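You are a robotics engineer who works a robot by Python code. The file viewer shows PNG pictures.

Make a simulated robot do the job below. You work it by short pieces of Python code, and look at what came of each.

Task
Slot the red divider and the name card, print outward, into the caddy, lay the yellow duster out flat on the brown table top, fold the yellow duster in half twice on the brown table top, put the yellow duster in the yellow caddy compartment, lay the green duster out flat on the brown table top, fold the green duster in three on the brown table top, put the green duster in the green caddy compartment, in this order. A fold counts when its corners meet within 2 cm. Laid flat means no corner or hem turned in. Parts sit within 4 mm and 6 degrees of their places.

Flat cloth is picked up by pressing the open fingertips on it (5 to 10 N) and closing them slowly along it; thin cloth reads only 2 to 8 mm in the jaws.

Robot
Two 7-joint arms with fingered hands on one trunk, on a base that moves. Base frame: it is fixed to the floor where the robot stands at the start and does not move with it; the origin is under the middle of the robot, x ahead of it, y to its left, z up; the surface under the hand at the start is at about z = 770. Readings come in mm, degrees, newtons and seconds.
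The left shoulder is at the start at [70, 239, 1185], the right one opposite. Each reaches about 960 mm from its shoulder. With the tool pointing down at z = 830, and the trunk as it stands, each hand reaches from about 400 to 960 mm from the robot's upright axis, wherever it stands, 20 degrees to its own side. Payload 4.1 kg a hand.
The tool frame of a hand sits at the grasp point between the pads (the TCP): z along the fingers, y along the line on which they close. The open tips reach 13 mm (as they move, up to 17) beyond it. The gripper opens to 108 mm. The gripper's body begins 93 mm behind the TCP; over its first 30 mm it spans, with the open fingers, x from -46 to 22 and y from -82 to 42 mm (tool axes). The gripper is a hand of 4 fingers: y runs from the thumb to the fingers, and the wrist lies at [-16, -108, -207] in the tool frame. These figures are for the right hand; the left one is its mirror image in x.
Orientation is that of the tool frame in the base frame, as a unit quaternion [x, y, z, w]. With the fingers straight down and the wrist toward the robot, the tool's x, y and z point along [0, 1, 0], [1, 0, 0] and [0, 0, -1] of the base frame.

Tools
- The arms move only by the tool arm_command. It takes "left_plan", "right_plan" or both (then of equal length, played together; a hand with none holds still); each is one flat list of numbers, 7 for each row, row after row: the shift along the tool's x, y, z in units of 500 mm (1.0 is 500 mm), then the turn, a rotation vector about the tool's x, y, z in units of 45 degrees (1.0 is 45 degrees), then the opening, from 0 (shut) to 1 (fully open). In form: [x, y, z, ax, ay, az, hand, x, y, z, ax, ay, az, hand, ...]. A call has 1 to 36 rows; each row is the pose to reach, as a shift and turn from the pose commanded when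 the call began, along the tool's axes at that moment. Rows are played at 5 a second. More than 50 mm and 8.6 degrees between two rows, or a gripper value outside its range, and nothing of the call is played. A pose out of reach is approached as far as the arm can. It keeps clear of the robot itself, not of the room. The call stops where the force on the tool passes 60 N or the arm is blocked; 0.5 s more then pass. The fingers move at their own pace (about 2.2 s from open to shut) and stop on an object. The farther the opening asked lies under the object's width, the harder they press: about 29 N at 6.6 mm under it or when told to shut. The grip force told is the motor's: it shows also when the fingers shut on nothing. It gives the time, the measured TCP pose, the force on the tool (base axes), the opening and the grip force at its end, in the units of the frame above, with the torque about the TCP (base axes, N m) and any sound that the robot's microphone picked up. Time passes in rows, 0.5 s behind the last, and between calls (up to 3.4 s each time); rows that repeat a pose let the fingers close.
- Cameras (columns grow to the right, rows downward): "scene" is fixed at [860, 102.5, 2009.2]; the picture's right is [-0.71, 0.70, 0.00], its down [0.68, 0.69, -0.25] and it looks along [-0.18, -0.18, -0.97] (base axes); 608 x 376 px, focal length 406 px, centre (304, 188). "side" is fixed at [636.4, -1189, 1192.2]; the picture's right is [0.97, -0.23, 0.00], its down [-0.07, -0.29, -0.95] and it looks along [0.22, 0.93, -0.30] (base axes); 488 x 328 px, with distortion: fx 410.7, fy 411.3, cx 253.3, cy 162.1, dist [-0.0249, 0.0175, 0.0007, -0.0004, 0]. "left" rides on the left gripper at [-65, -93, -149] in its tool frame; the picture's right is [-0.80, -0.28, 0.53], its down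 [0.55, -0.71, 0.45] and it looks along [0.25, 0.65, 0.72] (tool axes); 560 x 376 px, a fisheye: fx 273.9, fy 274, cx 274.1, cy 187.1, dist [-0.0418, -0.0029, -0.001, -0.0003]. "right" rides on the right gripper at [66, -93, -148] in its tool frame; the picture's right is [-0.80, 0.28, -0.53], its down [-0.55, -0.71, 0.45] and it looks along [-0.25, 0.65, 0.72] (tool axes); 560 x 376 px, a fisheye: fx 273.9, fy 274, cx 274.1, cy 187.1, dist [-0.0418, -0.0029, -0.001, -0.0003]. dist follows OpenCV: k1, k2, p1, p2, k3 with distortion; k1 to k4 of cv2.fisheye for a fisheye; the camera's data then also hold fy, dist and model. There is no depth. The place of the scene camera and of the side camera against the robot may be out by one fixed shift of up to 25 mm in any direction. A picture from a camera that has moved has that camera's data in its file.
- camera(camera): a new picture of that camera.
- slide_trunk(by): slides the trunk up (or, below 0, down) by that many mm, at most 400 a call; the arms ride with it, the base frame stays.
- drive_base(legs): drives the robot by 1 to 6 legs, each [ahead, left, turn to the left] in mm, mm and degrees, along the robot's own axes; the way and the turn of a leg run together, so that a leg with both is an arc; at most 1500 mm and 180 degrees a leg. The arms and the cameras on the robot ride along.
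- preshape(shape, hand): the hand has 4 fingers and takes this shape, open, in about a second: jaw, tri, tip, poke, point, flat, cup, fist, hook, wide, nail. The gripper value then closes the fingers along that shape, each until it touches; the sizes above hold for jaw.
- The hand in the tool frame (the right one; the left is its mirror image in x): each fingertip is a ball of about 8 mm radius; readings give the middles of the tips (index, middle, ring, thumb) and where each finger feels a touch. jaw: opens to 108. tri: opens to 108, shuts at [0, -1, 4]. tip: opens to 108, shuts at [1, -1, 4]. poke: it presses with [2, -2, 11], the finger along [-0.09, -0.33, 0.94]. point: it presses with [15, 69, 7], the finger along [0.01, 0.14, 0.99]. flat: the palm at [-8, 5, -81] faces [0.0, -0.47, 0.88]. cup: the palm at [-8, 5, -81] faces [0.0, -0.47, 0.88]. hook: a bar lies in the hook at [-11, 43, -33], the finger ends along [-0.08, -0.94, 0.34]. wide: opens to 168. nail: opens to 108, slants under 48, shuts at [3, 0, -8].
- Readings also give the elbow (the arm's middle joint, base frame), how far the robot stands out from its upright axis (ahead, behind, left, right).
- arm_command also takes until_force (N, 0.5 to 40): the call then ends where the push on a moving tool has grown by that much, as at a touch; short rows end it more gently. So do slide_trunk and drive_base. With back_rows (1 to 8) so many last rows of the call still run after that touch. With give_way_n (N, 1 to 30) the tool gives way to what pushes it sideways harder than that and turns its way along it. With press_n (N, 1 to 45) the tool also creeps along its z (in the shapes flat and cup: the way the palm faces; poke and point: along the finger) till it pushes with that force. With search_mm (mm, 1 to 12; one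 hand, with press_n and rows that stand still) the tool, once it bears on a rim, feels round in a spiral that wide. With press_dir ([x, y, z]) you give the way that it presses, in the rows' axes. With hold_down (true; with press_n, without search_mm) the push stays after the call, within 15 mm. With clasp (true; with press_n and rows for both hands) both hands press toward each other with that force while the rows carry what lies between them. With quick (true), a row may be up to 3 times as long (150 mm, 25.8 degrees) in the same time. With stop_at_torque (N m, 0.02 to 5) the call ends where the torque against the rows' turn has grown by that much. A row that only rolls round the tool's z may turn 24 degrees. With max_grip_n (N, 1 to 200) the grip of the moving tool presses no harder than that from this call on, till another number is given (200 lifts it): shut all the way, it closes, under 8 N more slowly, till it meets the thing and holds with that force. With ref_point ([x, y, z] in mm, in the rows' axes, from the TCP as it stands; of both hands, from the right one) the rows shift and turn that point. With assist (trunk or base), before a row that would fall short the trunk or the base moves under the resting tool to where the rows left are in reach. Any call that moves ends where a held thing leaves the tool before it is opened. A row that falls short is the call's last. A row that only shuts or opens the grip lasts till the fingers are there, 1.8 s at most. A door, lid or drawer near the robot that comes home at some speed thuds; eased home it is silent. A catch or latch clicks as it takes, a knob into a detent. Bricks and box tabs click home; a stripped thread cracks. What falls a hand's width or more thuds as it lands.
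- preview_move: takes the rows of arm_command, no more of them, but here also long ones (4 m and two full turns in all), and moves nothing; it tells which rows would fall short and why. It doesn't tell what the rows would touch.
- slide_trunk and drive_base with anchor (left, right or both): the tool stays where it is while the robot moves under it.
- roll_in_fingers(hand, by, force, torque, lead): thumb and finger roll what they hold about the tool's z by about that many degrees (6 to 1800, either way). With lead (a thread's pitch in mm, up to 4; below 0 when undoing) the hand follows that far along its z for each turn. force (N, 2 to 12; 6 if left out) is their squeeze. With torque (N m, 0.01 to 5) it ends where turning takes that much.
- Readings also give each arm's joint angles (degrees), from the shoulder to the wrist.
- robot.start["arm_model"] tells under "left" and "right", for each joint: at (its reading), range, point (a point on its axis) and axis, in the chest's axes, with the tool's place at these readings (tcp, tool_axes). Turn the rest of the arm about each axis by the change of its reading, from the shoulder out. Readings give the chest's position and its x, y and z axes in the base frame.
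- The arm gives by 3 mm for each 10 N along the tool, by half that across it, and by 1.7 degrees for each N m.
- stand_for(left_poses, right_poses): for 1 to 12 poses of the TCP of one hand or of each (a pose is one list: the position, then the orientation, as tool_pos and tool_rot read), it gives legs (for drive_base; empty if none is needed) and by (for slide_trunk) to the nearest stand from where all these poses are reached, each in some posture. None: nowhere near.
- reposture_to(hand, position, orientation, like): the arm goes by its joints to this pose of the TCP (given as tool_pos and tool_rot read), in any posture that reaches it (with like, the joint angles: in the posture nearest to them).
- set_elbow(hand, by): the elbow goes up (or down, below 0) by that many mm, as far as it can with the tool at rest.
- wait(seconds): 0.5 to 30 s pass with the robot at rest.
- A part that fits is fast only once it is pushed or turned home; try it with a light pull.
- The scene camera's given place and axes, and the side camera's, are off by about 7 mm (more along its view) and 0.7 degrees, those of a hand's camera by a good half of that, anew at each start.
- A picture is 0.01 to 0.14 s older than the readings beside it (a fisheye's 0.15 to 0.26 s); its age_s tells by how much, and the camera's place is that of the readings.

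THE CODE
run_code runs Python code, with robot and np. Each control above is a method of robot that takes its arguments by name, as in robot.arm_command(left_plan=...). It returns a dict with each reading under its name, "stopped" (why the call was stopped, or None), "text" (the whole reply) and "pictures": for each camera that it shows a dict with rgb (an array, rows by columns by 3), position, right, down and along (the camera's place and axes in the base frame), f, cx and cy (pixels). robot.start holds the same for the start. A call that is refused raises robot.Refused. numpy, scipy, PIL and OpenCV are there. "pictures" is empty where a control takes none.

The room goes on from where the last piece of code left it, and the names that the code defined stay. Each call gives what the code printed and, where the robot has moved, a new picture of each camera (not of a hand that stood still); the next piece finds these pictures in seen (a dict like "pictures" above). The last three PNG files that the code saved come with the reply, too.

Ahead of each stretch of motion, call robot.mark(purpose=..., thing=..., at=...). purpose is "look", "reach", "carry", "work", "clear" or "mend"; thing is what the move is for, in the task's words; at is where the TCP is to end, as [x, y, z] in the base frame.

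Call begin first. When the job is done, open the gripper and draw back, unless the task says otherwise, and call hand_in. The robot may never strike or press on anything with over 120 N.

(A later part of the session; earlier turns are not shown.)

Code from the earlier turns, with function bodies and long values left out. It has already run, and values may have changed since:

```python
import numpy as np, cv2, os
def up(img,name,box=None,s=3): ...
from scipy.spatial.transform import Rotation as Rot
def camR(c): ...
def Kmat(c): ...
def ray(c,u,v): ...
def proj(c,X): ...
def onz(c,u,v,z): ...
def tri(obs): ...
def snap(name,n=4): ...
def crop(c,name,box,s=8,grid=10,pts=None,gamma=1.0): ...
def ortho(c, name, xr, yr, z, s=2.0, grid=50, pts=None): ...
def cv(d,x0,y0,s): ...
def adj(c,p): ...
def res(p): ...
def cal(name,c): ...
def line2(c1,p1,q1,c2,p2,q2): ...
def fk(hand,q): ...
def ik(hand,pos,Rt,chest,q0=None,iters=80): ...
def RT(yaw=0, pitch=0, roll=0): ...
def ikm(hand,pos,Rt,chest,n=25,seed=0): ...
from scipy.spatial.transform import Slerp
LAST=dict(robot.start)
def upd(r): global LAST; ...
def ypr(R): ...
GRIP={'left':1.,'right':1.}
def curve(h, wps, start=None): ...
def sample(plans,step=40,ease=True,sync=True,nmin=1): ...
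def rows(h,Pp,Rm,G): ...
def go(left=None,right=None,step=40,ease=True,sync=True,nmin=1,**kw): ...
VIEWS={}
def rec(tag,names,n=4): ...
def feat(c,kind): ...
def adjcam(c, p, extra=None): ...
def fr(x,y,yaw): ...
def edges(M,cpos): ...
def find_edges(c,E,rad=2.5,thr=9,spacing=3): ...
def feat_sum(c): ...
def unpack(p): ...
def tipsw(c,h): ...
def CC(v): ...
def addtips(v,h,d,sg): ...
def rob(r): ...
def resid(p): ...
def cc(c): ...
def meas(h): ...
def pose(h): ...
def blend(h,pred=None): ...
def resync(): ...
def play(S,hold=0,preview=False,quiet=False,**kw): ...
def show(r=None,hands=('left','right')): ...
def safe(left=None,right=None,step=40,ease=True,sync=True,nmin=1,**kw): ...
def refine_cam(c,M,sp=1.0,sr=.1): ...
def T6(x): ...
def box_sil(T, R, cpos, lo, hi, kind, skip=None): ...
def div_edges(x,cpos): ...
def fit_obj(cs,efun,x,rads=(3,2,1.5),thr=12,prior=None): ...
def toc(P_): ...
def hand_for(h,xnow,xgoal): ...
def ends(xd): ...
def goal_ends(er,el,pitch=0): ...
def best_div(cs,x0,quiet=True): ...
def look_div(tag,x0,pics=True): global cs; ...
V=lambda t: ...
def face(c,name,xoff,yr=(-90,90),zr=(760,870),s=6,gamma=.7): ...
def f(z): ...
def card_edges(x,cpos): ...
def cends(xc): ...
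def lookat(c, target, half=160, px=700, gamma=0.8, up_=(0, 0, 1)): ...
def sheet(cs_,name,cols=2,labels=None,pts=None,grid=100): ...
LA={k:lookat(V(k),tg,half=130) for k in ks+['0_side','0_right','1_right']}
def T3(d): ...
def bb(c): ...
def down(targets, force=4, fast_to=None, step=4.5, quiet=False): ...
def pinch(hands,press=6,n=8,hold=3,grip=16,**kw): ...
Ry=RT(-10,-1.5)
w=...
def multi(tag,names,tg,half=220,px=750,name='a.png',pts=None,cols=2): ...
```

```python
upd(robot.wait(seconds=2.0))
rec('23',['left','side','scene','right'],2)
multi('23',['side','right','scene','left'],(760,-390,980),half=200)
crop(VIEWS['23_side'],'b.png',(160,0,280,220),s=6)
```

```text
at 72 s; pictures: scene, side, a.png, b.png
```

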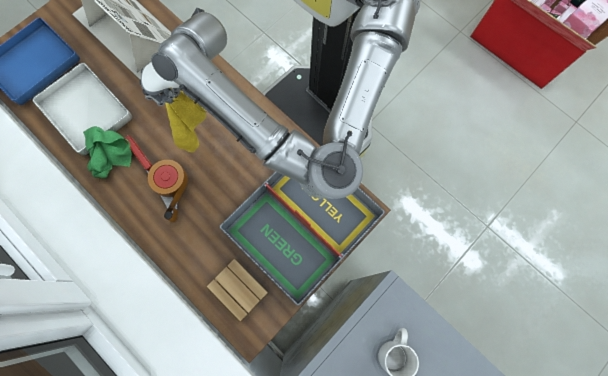

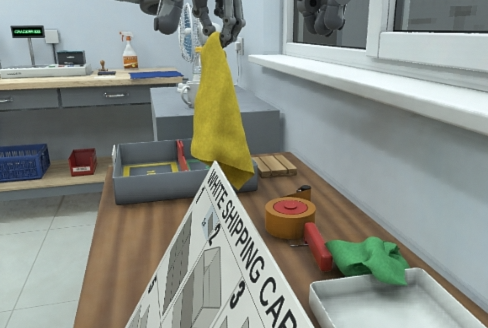

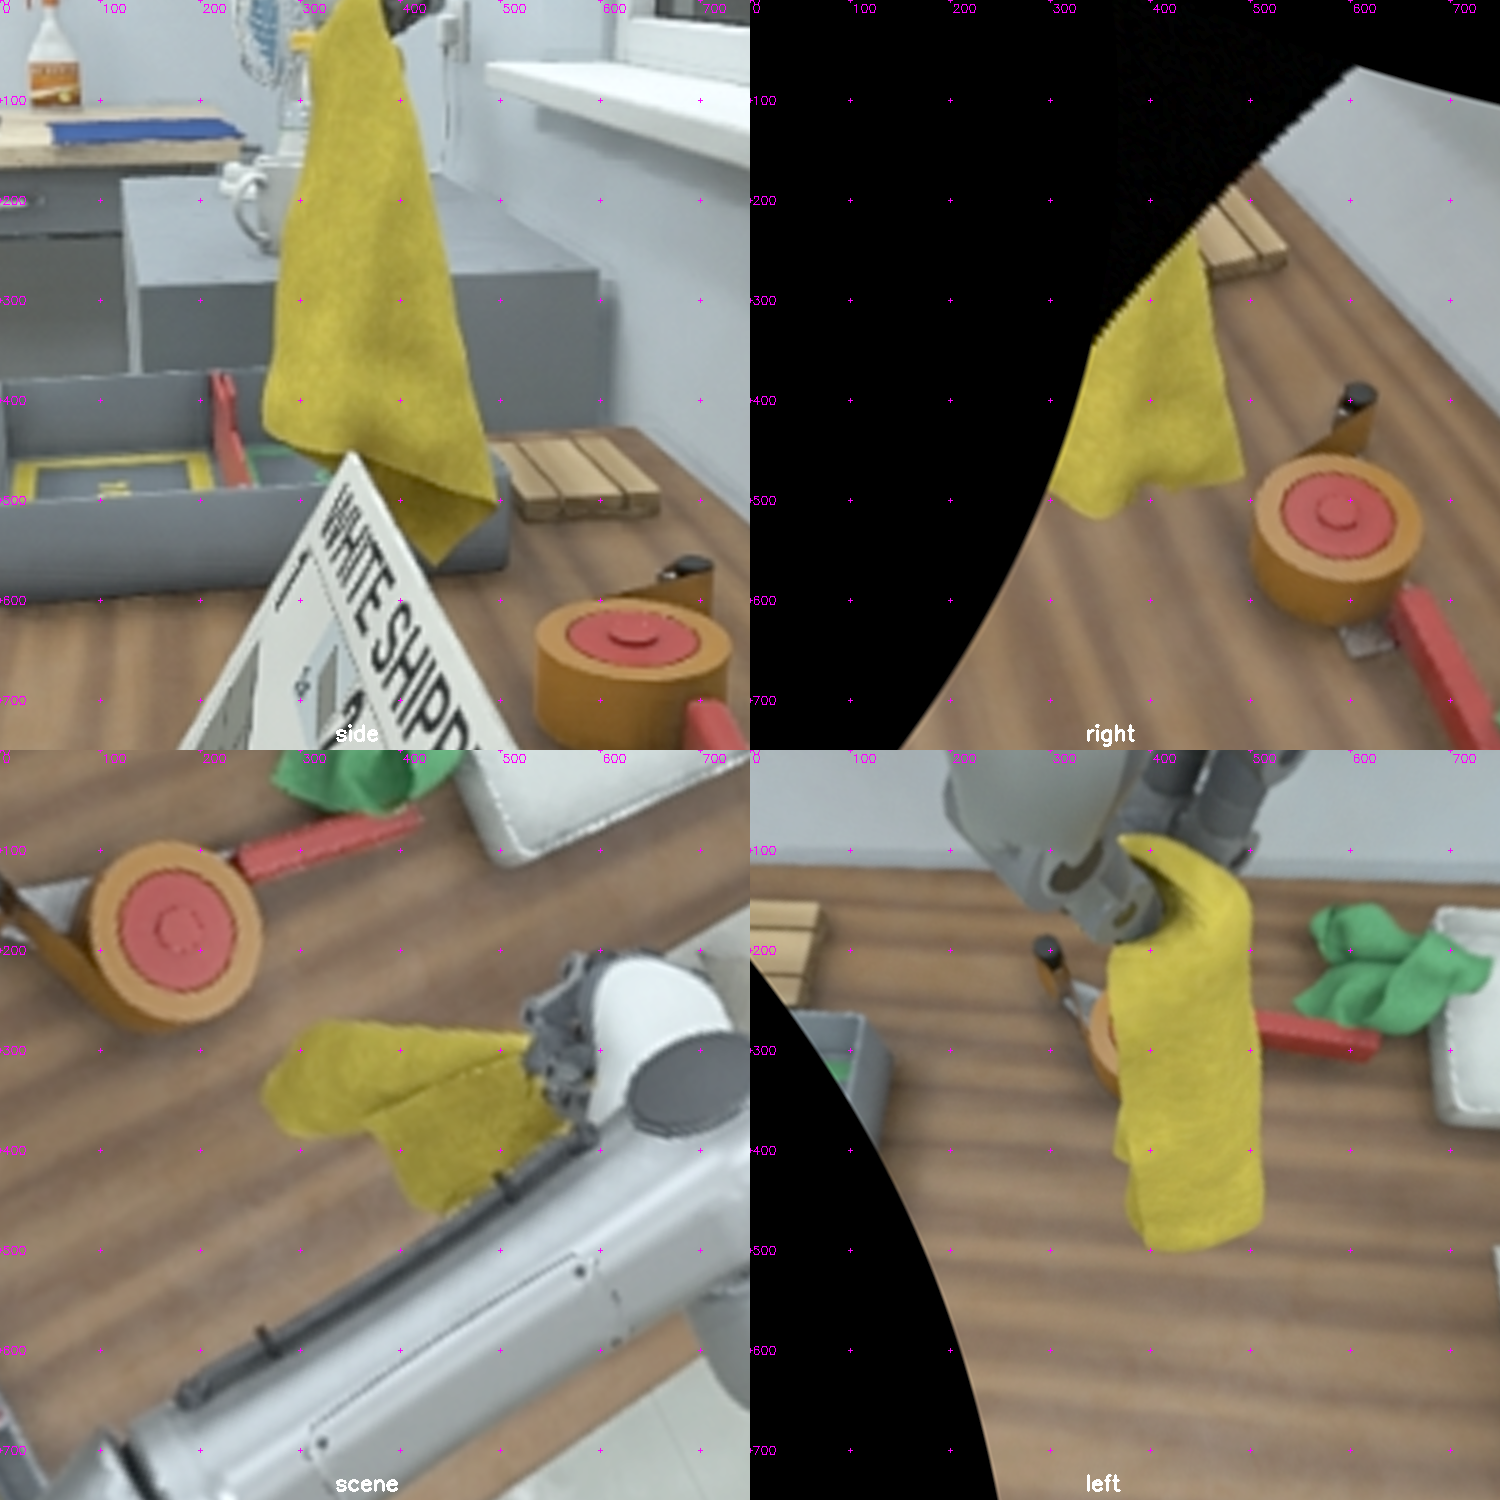

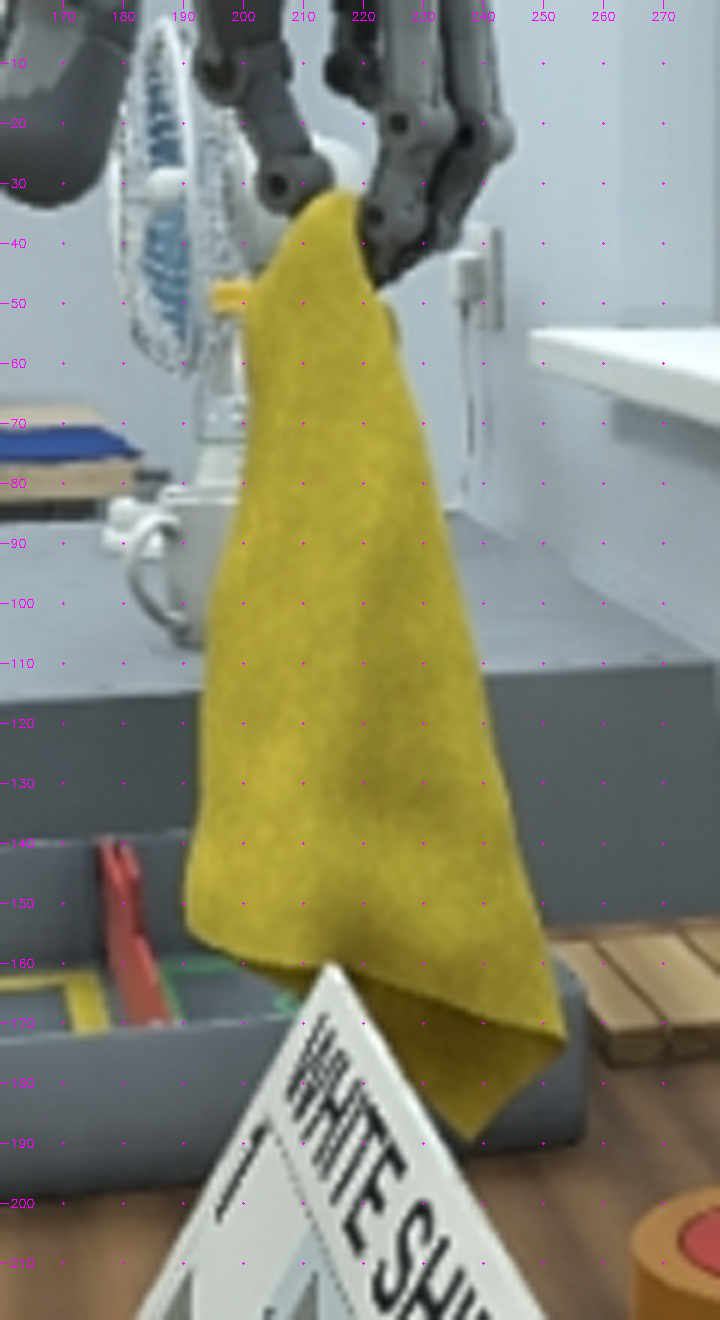

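```python
def T3(tag,d,lab=''): 
    X,res=tri([(LA[tag+'_'+k],*uv) for k,uv in d.items()]); print(lab,X.round(1),np.round(res).astype(int).tolist()); return X
P1=T3('23',dict(side=(497,500),right=(493,478),scene=(320,272)),'P1')
P2=T3('23',dict(side=(437,563),scene=(262,345)),'P2')
P3=T3('23',dict(side=(265,425),scene=(430,460),left=(430,498)),'P3')
P4=T3('23',dict(side=(290,445),right=(350,517),left=(505,480)),'P4')
for k in['scene','left','right']: LA['23_'+k]=lookat(V('23_'+k),(750,-380,950),half=120,px=800,up_=(0,0,1) if k!='scene' else (0,0,1),gamma=.6)
LA['23_side']=lookat(V('23_side'),(750,-380,950),half=120,px=800,gamma=.6)
sheet([LA['23_'+k] for k in['side','right','scene','left']],'a.png',pts=[P1,P2,P3,P4])
```

```text
P1 [ 820.  -421.5  914.1] [[-1, 6], [0, -6], [2, -1]]
P2 [ 795.5 -387.7  869.5] [[0, 0], [0, 0]]
P3 [ 700.3 -415.9  959.5] [[3, 6], [13, -3], [-14, -2]]
P4 [ 712.7 -463.9  965.4] [[11, 2], [-16, -1], [4, -3]]
at 72 s; pictures: a.png
```

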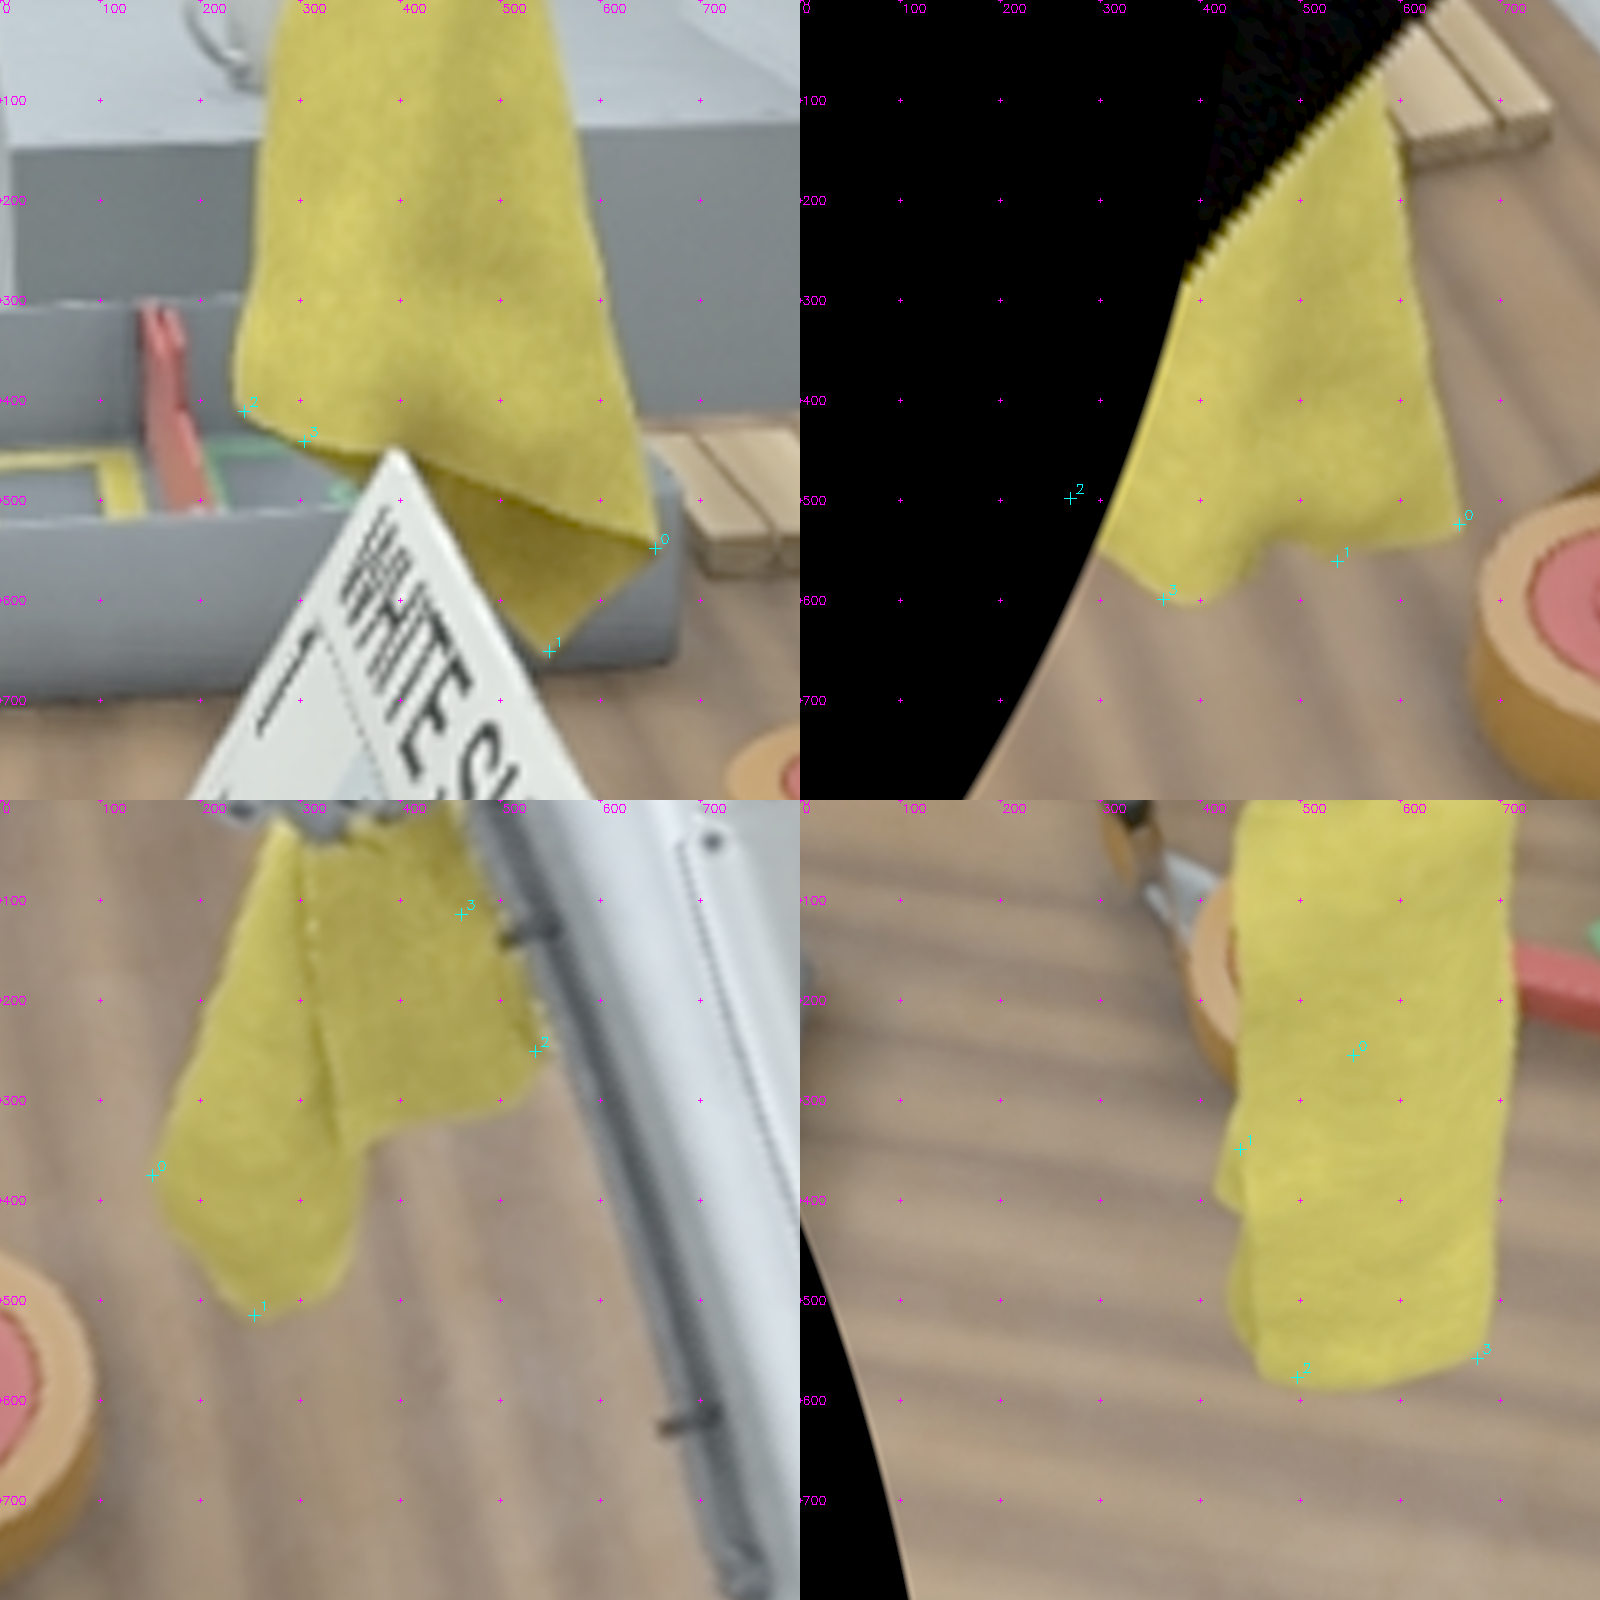

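```python
robot.mark(purpose='carry',thing='yellow duster',at=[622,-416,1110])
r=upd(robot.drive_base(legs=[[-135,-25,0]])); resync(); show(r)
r=upd(robot.slide_trunk(by=-55)); resync(); show(r); print(LAST['chest position'],LAST['robot x, y, heading'])
u=np.array([.84,-.55,0]); u/=np.linalg.norm(u)
D0=np.array([535,-280,0.])
Ry=RT(0)
w1=[((570,-340,1108),RT(-15)),(D0+[0,0,1082]-u*25,Ry)]
w2=[(D0+u*d+[0,0,773+h],Ry) for d,h in[(15,283),(60,255),(120,205),(190,140),(250,82),(295,40),(315,22)]]
go(left=w1+w2,step=25,preview=True)
```

```text
t 73.8 stopped None
  left [ 623.1 -418.  1166.2] est [ 623.1 -418.  1166.2] ypr [-35.2  -0.3   0.3] F [0.5, -0.2, -0.4] M [0.03, 0.02, -0.02] w 6.8 g 16.3 q [72, 44, -47, 114, -116, 85, -136] elb [524, -20, 1284]
  right [ 581.3 -868.  1196.3] est [ 581.3 -868.  1196.3] ypr [ 0.2 -0.2  0. ] F [0.3, -0.2, -0.4] M [-0.04, 0.02, -0.03] w 107.6 g 0.0 q [-2, 145, -29, 134, 48, -6, 88] elb [197, -894, 1615]
t 75.2 stopped None
  left [ 623.9 -417.3 1111.5] est [ 623.9 -417.3 1111.5] ypr [-35.2  -0.3   0.3] F [0.1, 0.1, 0.3] M [-0.04, 0.0, 0.02] w 6.9 g 16.3 q [72, 44, -47, 114, -116, 85, -136] elb [528, -22, 1230]
  right [ 579.3 -868.1 1142.5] est [ 579.3 -868.1 1142.5] ypr [ 0.2 -0.   0. ] F [-1.0, -0.2, 0.4] M [-0.02, -0.03, 0.01] w 107.6 g 0.0 q [-2, 145, -29, 135, 49, -7, 87] elb [196, -898, 1561]
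[96.2, -426.2, 1257.2] [89.9, -425.7, -0.1]
preview: 28 rows; every row is in reach
at 75 s; pictures: scene, right, left, side
```

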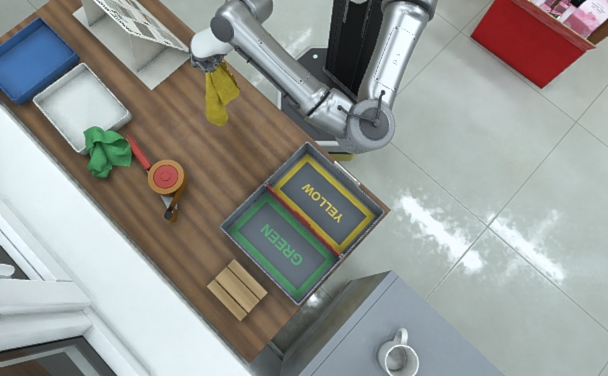

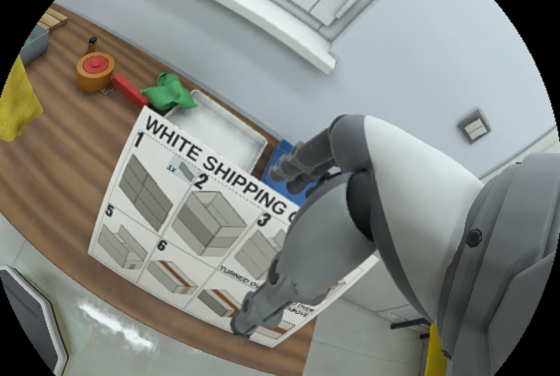

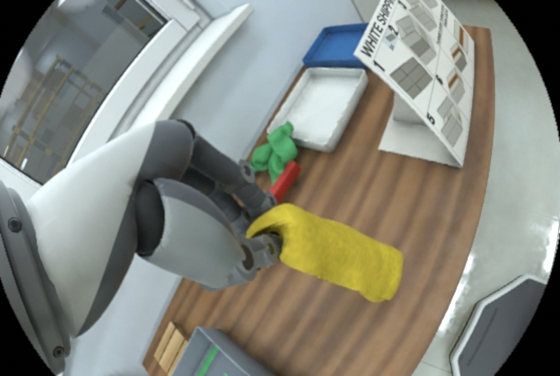

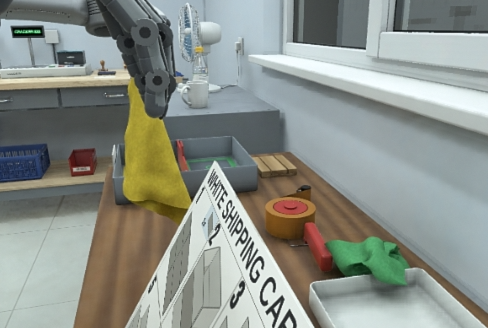

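```python
D0=np.array([524,-305,0.])
w1=[((560,-350,1105),RT(-15)),(D0+[0,0,1080]-u*6,Ry)]
w2=[(D0+u*d+[0,0,773+h],Ry) for d,h in[(18,284),(62,254),(120,205),(190,140),(250,84),(295,45),(318,30)]]
robot.mark(purpose='carry',thing='yellow duster',at=w2[-1][0].tolist())
go(left=w1,step=20,hold=2,quiet=True)
go(left=w2,step=20,hold=1)
rec('24',['left','side','scene','right'],2)
def top(tag,name='a.png',xr=(470,900),yr=(-720,-160),z=775,s=2.2,pts=None,cam='scene'):
    return ortho(V(tag+'_'+cam),name,xr,yr,z,s=s,pts=pts)
top('24')
multi('24',['side','right','scene','left'],(660,-400,790),half=200,name='b.png')
```

```text
t 83.9 stopped None
  left [ 790.5 -478.9  801.5] est [ 790.2 -479.1  802.6] ypr [-0.1  0.  -0.2] F [-0.7, 0.2, 0.4] M [-0.03, -0.01, 0.0] w 7.4 g 15.2 q [66, 17, -72, 64, -146, 63, -109] elb [535, -180, 1119]
  > left joints allow a turn about the tool's z of: [40.0, -60.0]
at 84 s; pictures: scene, left, side, a.png, b.png
```

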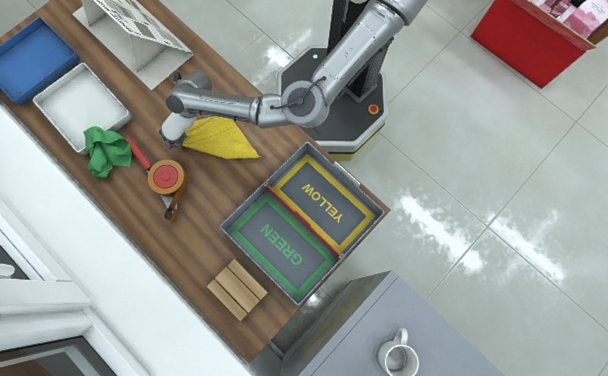

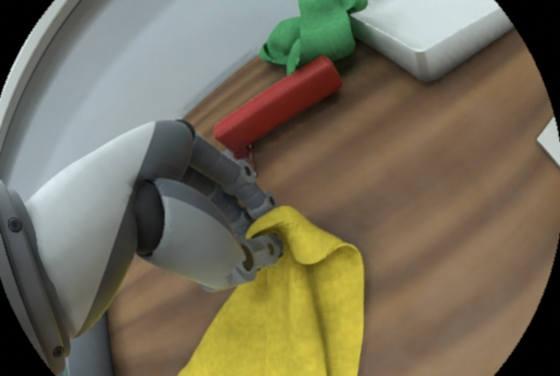

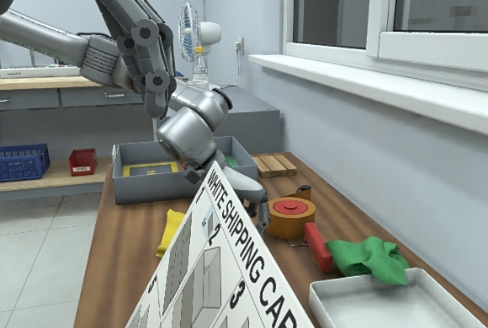

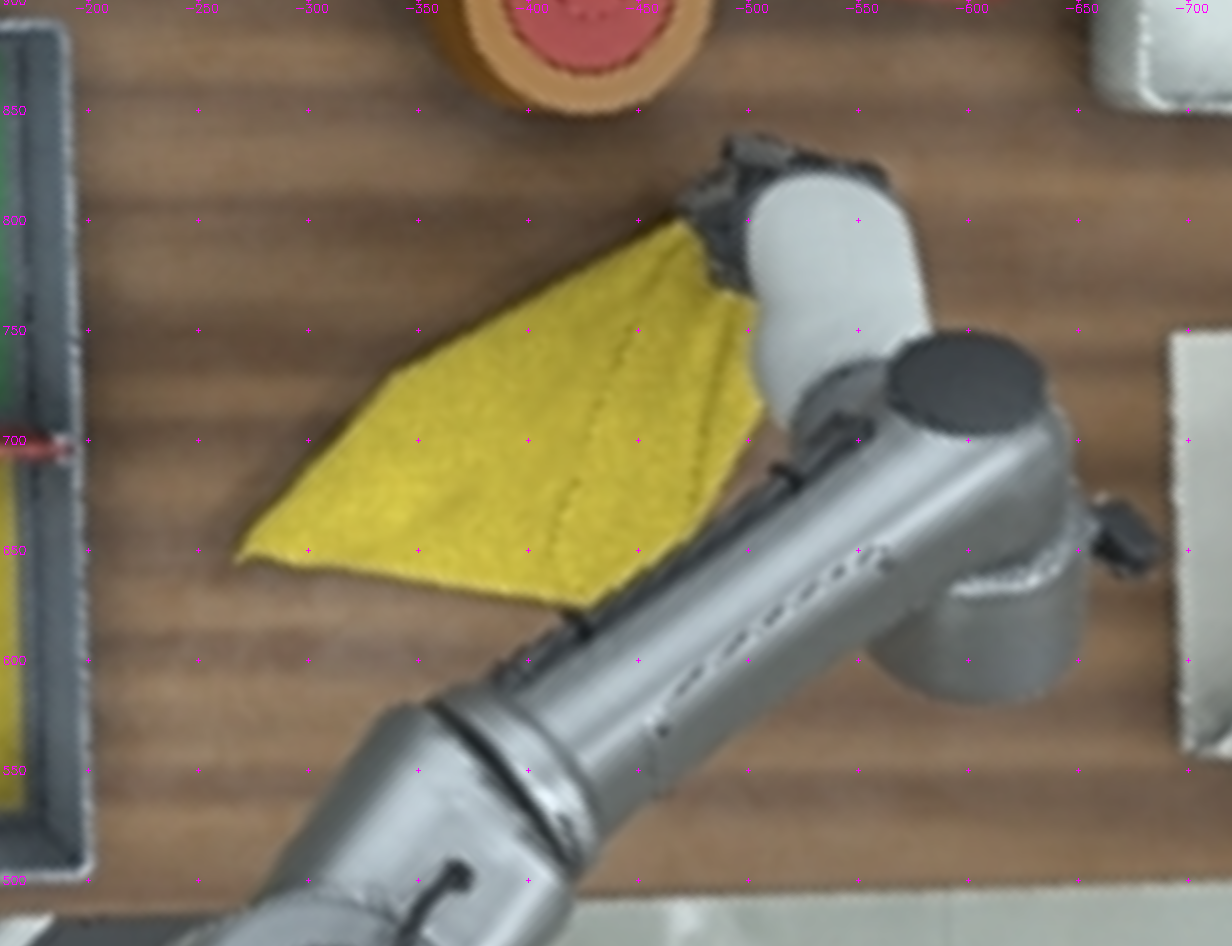

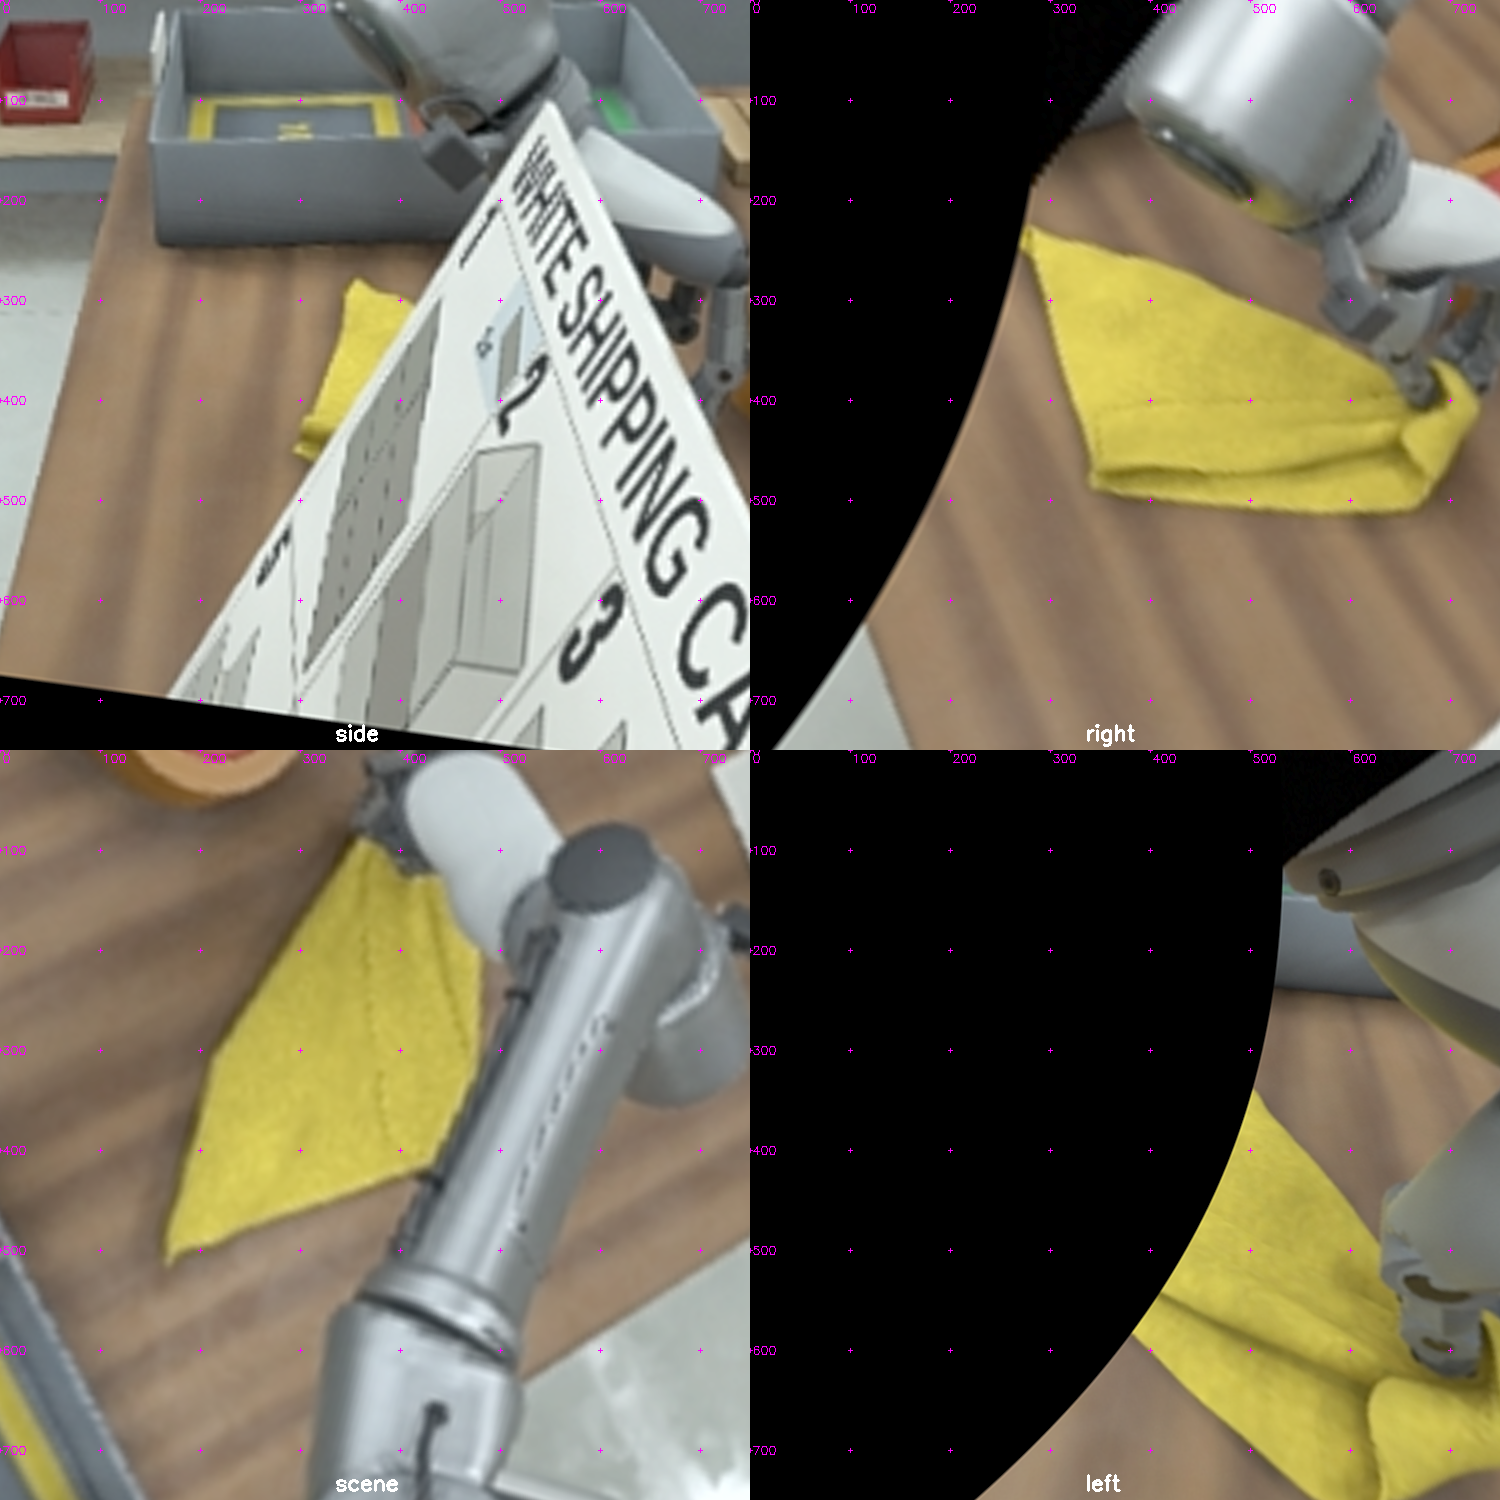

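```python
p0,R_=pose('left')
robot.mark(purpose='clear',thing='yellow duster',at=(p0+[0,0,50]).tolist())
go(left=[(p0+[0,0,-6],R_,.4)],quiet=True,hold=2)
robot.mark(purpose='reach',thing='yellow duster',at=[665,-280,870])
safe(left=[(p0+[0,3,40],R_,.42),((750,-410,885),RT(-8),.45),((665,-280,875),RT(-20),.45)],step=40)
rec('25',['left','scene','right'],4)
top('25',s=2.4)
top('25','b.png',cam='left',xr=(560,860),yr=(-580,-240),s=4)
top('25','c.png',cam='right',xr=(560,860),yr=(-580,-240),s=4)
```

```text
preview: 9 rows; every row is in reach
t 87.5 stopped None
  left [ 665.4 -276.9  873.5] est [ 665.1 -279.1  874.6] ypr [-20.    0.   -0.2] F [-0.4, 0.8, -0.6] M [0.01, 0.02, -0.01] w 47.5 g 0.1 q [60, 58, -74, 110, -137, 54, -122] elb [453, 72, 1192]
  > left joints allow a turn about the tool's z of: [30.0, -330.0]
at 88 s; pictures: scene, left, side, a.png, b.png, c.png
```

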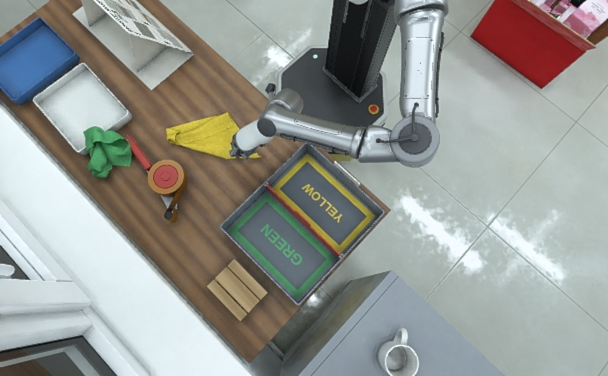

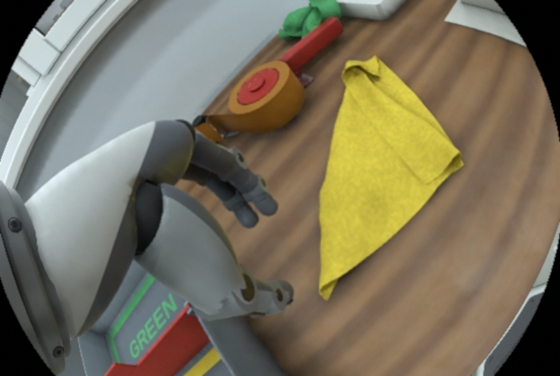

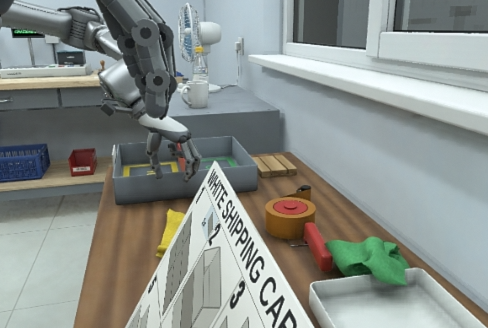

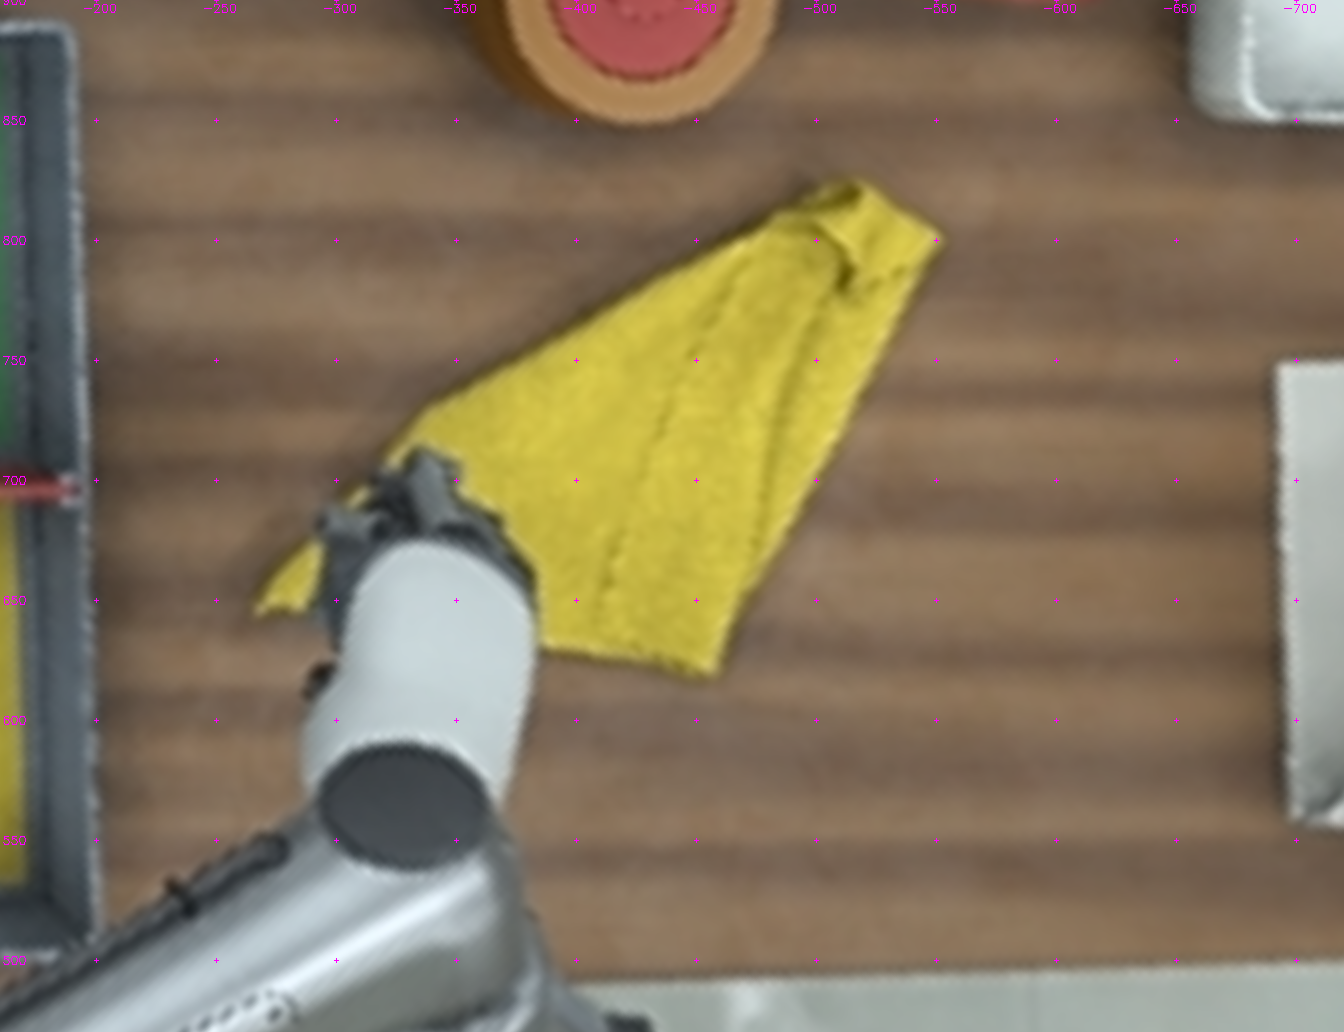

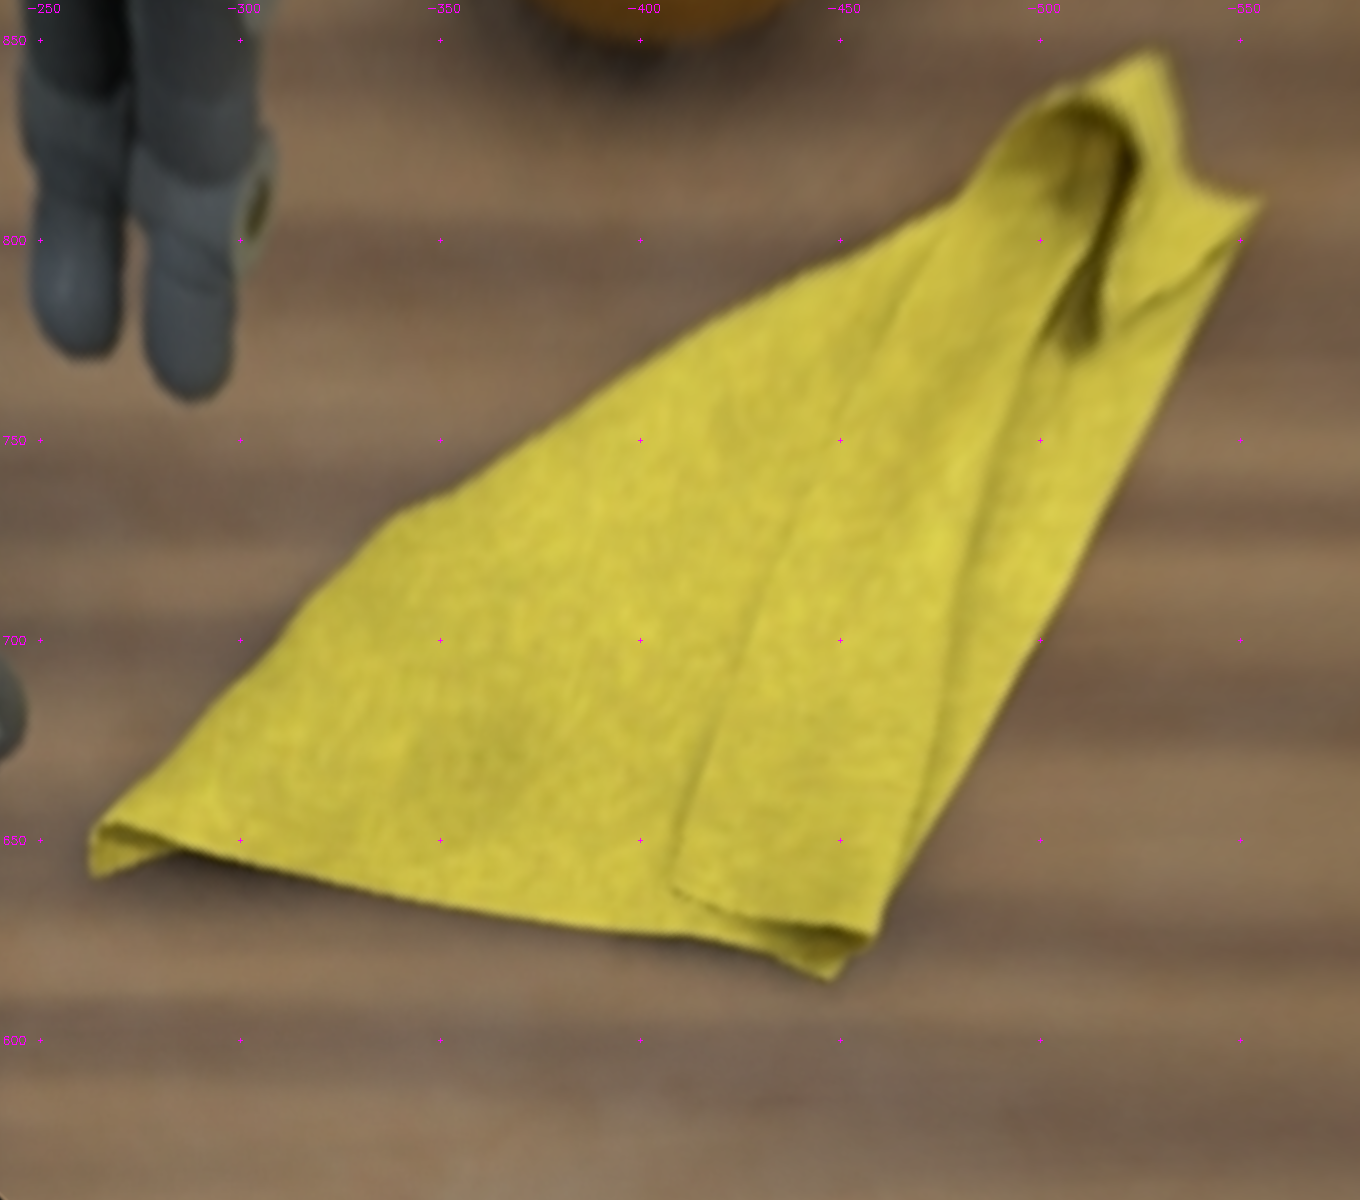

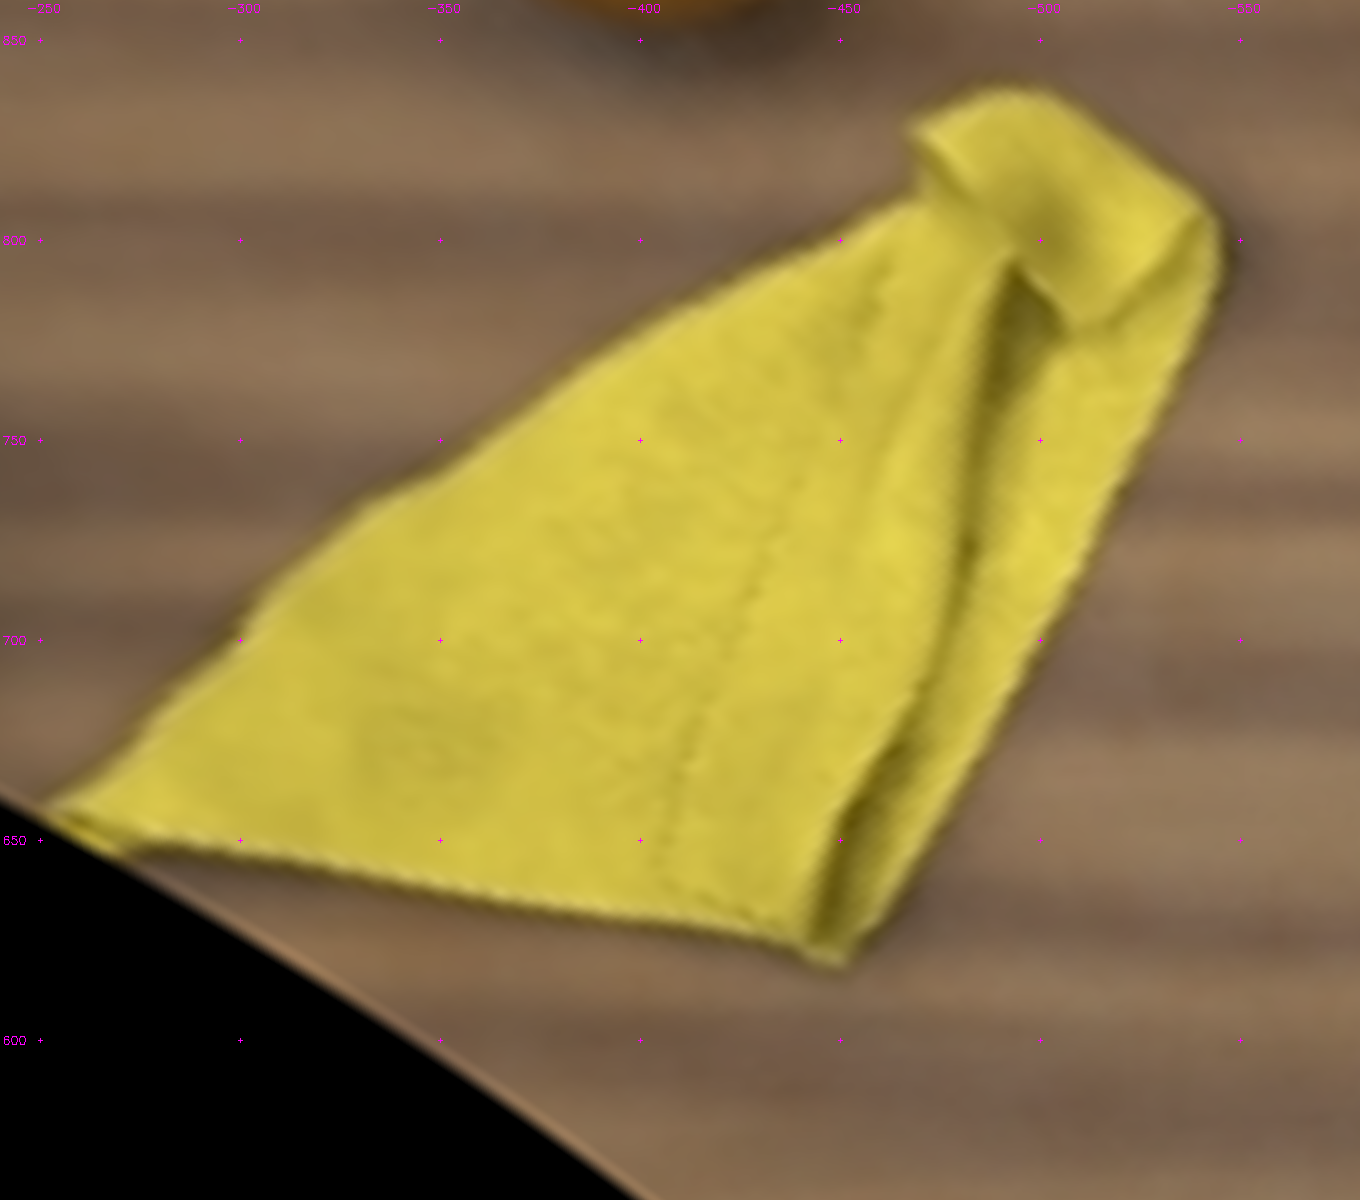

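```python
robot.mark(purpose='reach',thing='yellow duster',at=[650,-278,785])
Rl=RT(-55,-2)
go(left=[((652,-278,830),RT(-45,-1),.4),((650,-278,800),Rl,.38)],step=35,quiet=True)
down({'left':((650,-278,778),Rl,.38)},force=3)
rec('26',['left'],2)
robot.mark(purpose='work',thing='yellow duster',at=[650,-278,785])
pinch(['left'],press=6,n=6,hold=2)
rec('27',['left'],2)
crop(VIEWS['26_left'],'a.png',(180,120,440,340),s=4,grid=0); crop(VIEWS['27_left'],'b.png',(180,120,440,340),s=4,grid=0)
```

```text
t 91.2 stopped stopped in row 6 (left hand): the force on the tool changed by as much as was asked; the commanded pose now lies on the row's line, as far along as the tool got
  left [ 650.7 -278.6  786.5] est [ 650.7 -278.6  786.5] ypr [-54.7  -1.8  -0. ] F [-0.5, 1.0, 0.1] M [0.02, 0.0, -0.01] w 40.1 g 0.1 q [81, 49, -121, 91, -102, 5, -164] elb [517, -3, 1260]
  > left joints allow a turn about the tool's z of: [0.0, 0.0]
  > stopped in row 6 (left hand): the force on the tool changed by as much as was asked; the commanded pose now lies on the row's line, as far along as the tool got
t 94.9 stopped None
  left [ 650.5 -280.7  783.3] est [ 650.5 -280.7  783.3] ypr [-54.9  -2.1  -0.1] F [0.7, -0.79, 4.9] M [-0.05, 0.01, 0.03] w 7.9 g 15.7 q [81, 48, -122, 90, -102, 4, -165] elb [521, -5, 1258]
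  > left joints allow a turn about the tool's z of: [0.0, 0.0]
at 95 s; pictures: scene, left, side, a.png, b.png
```

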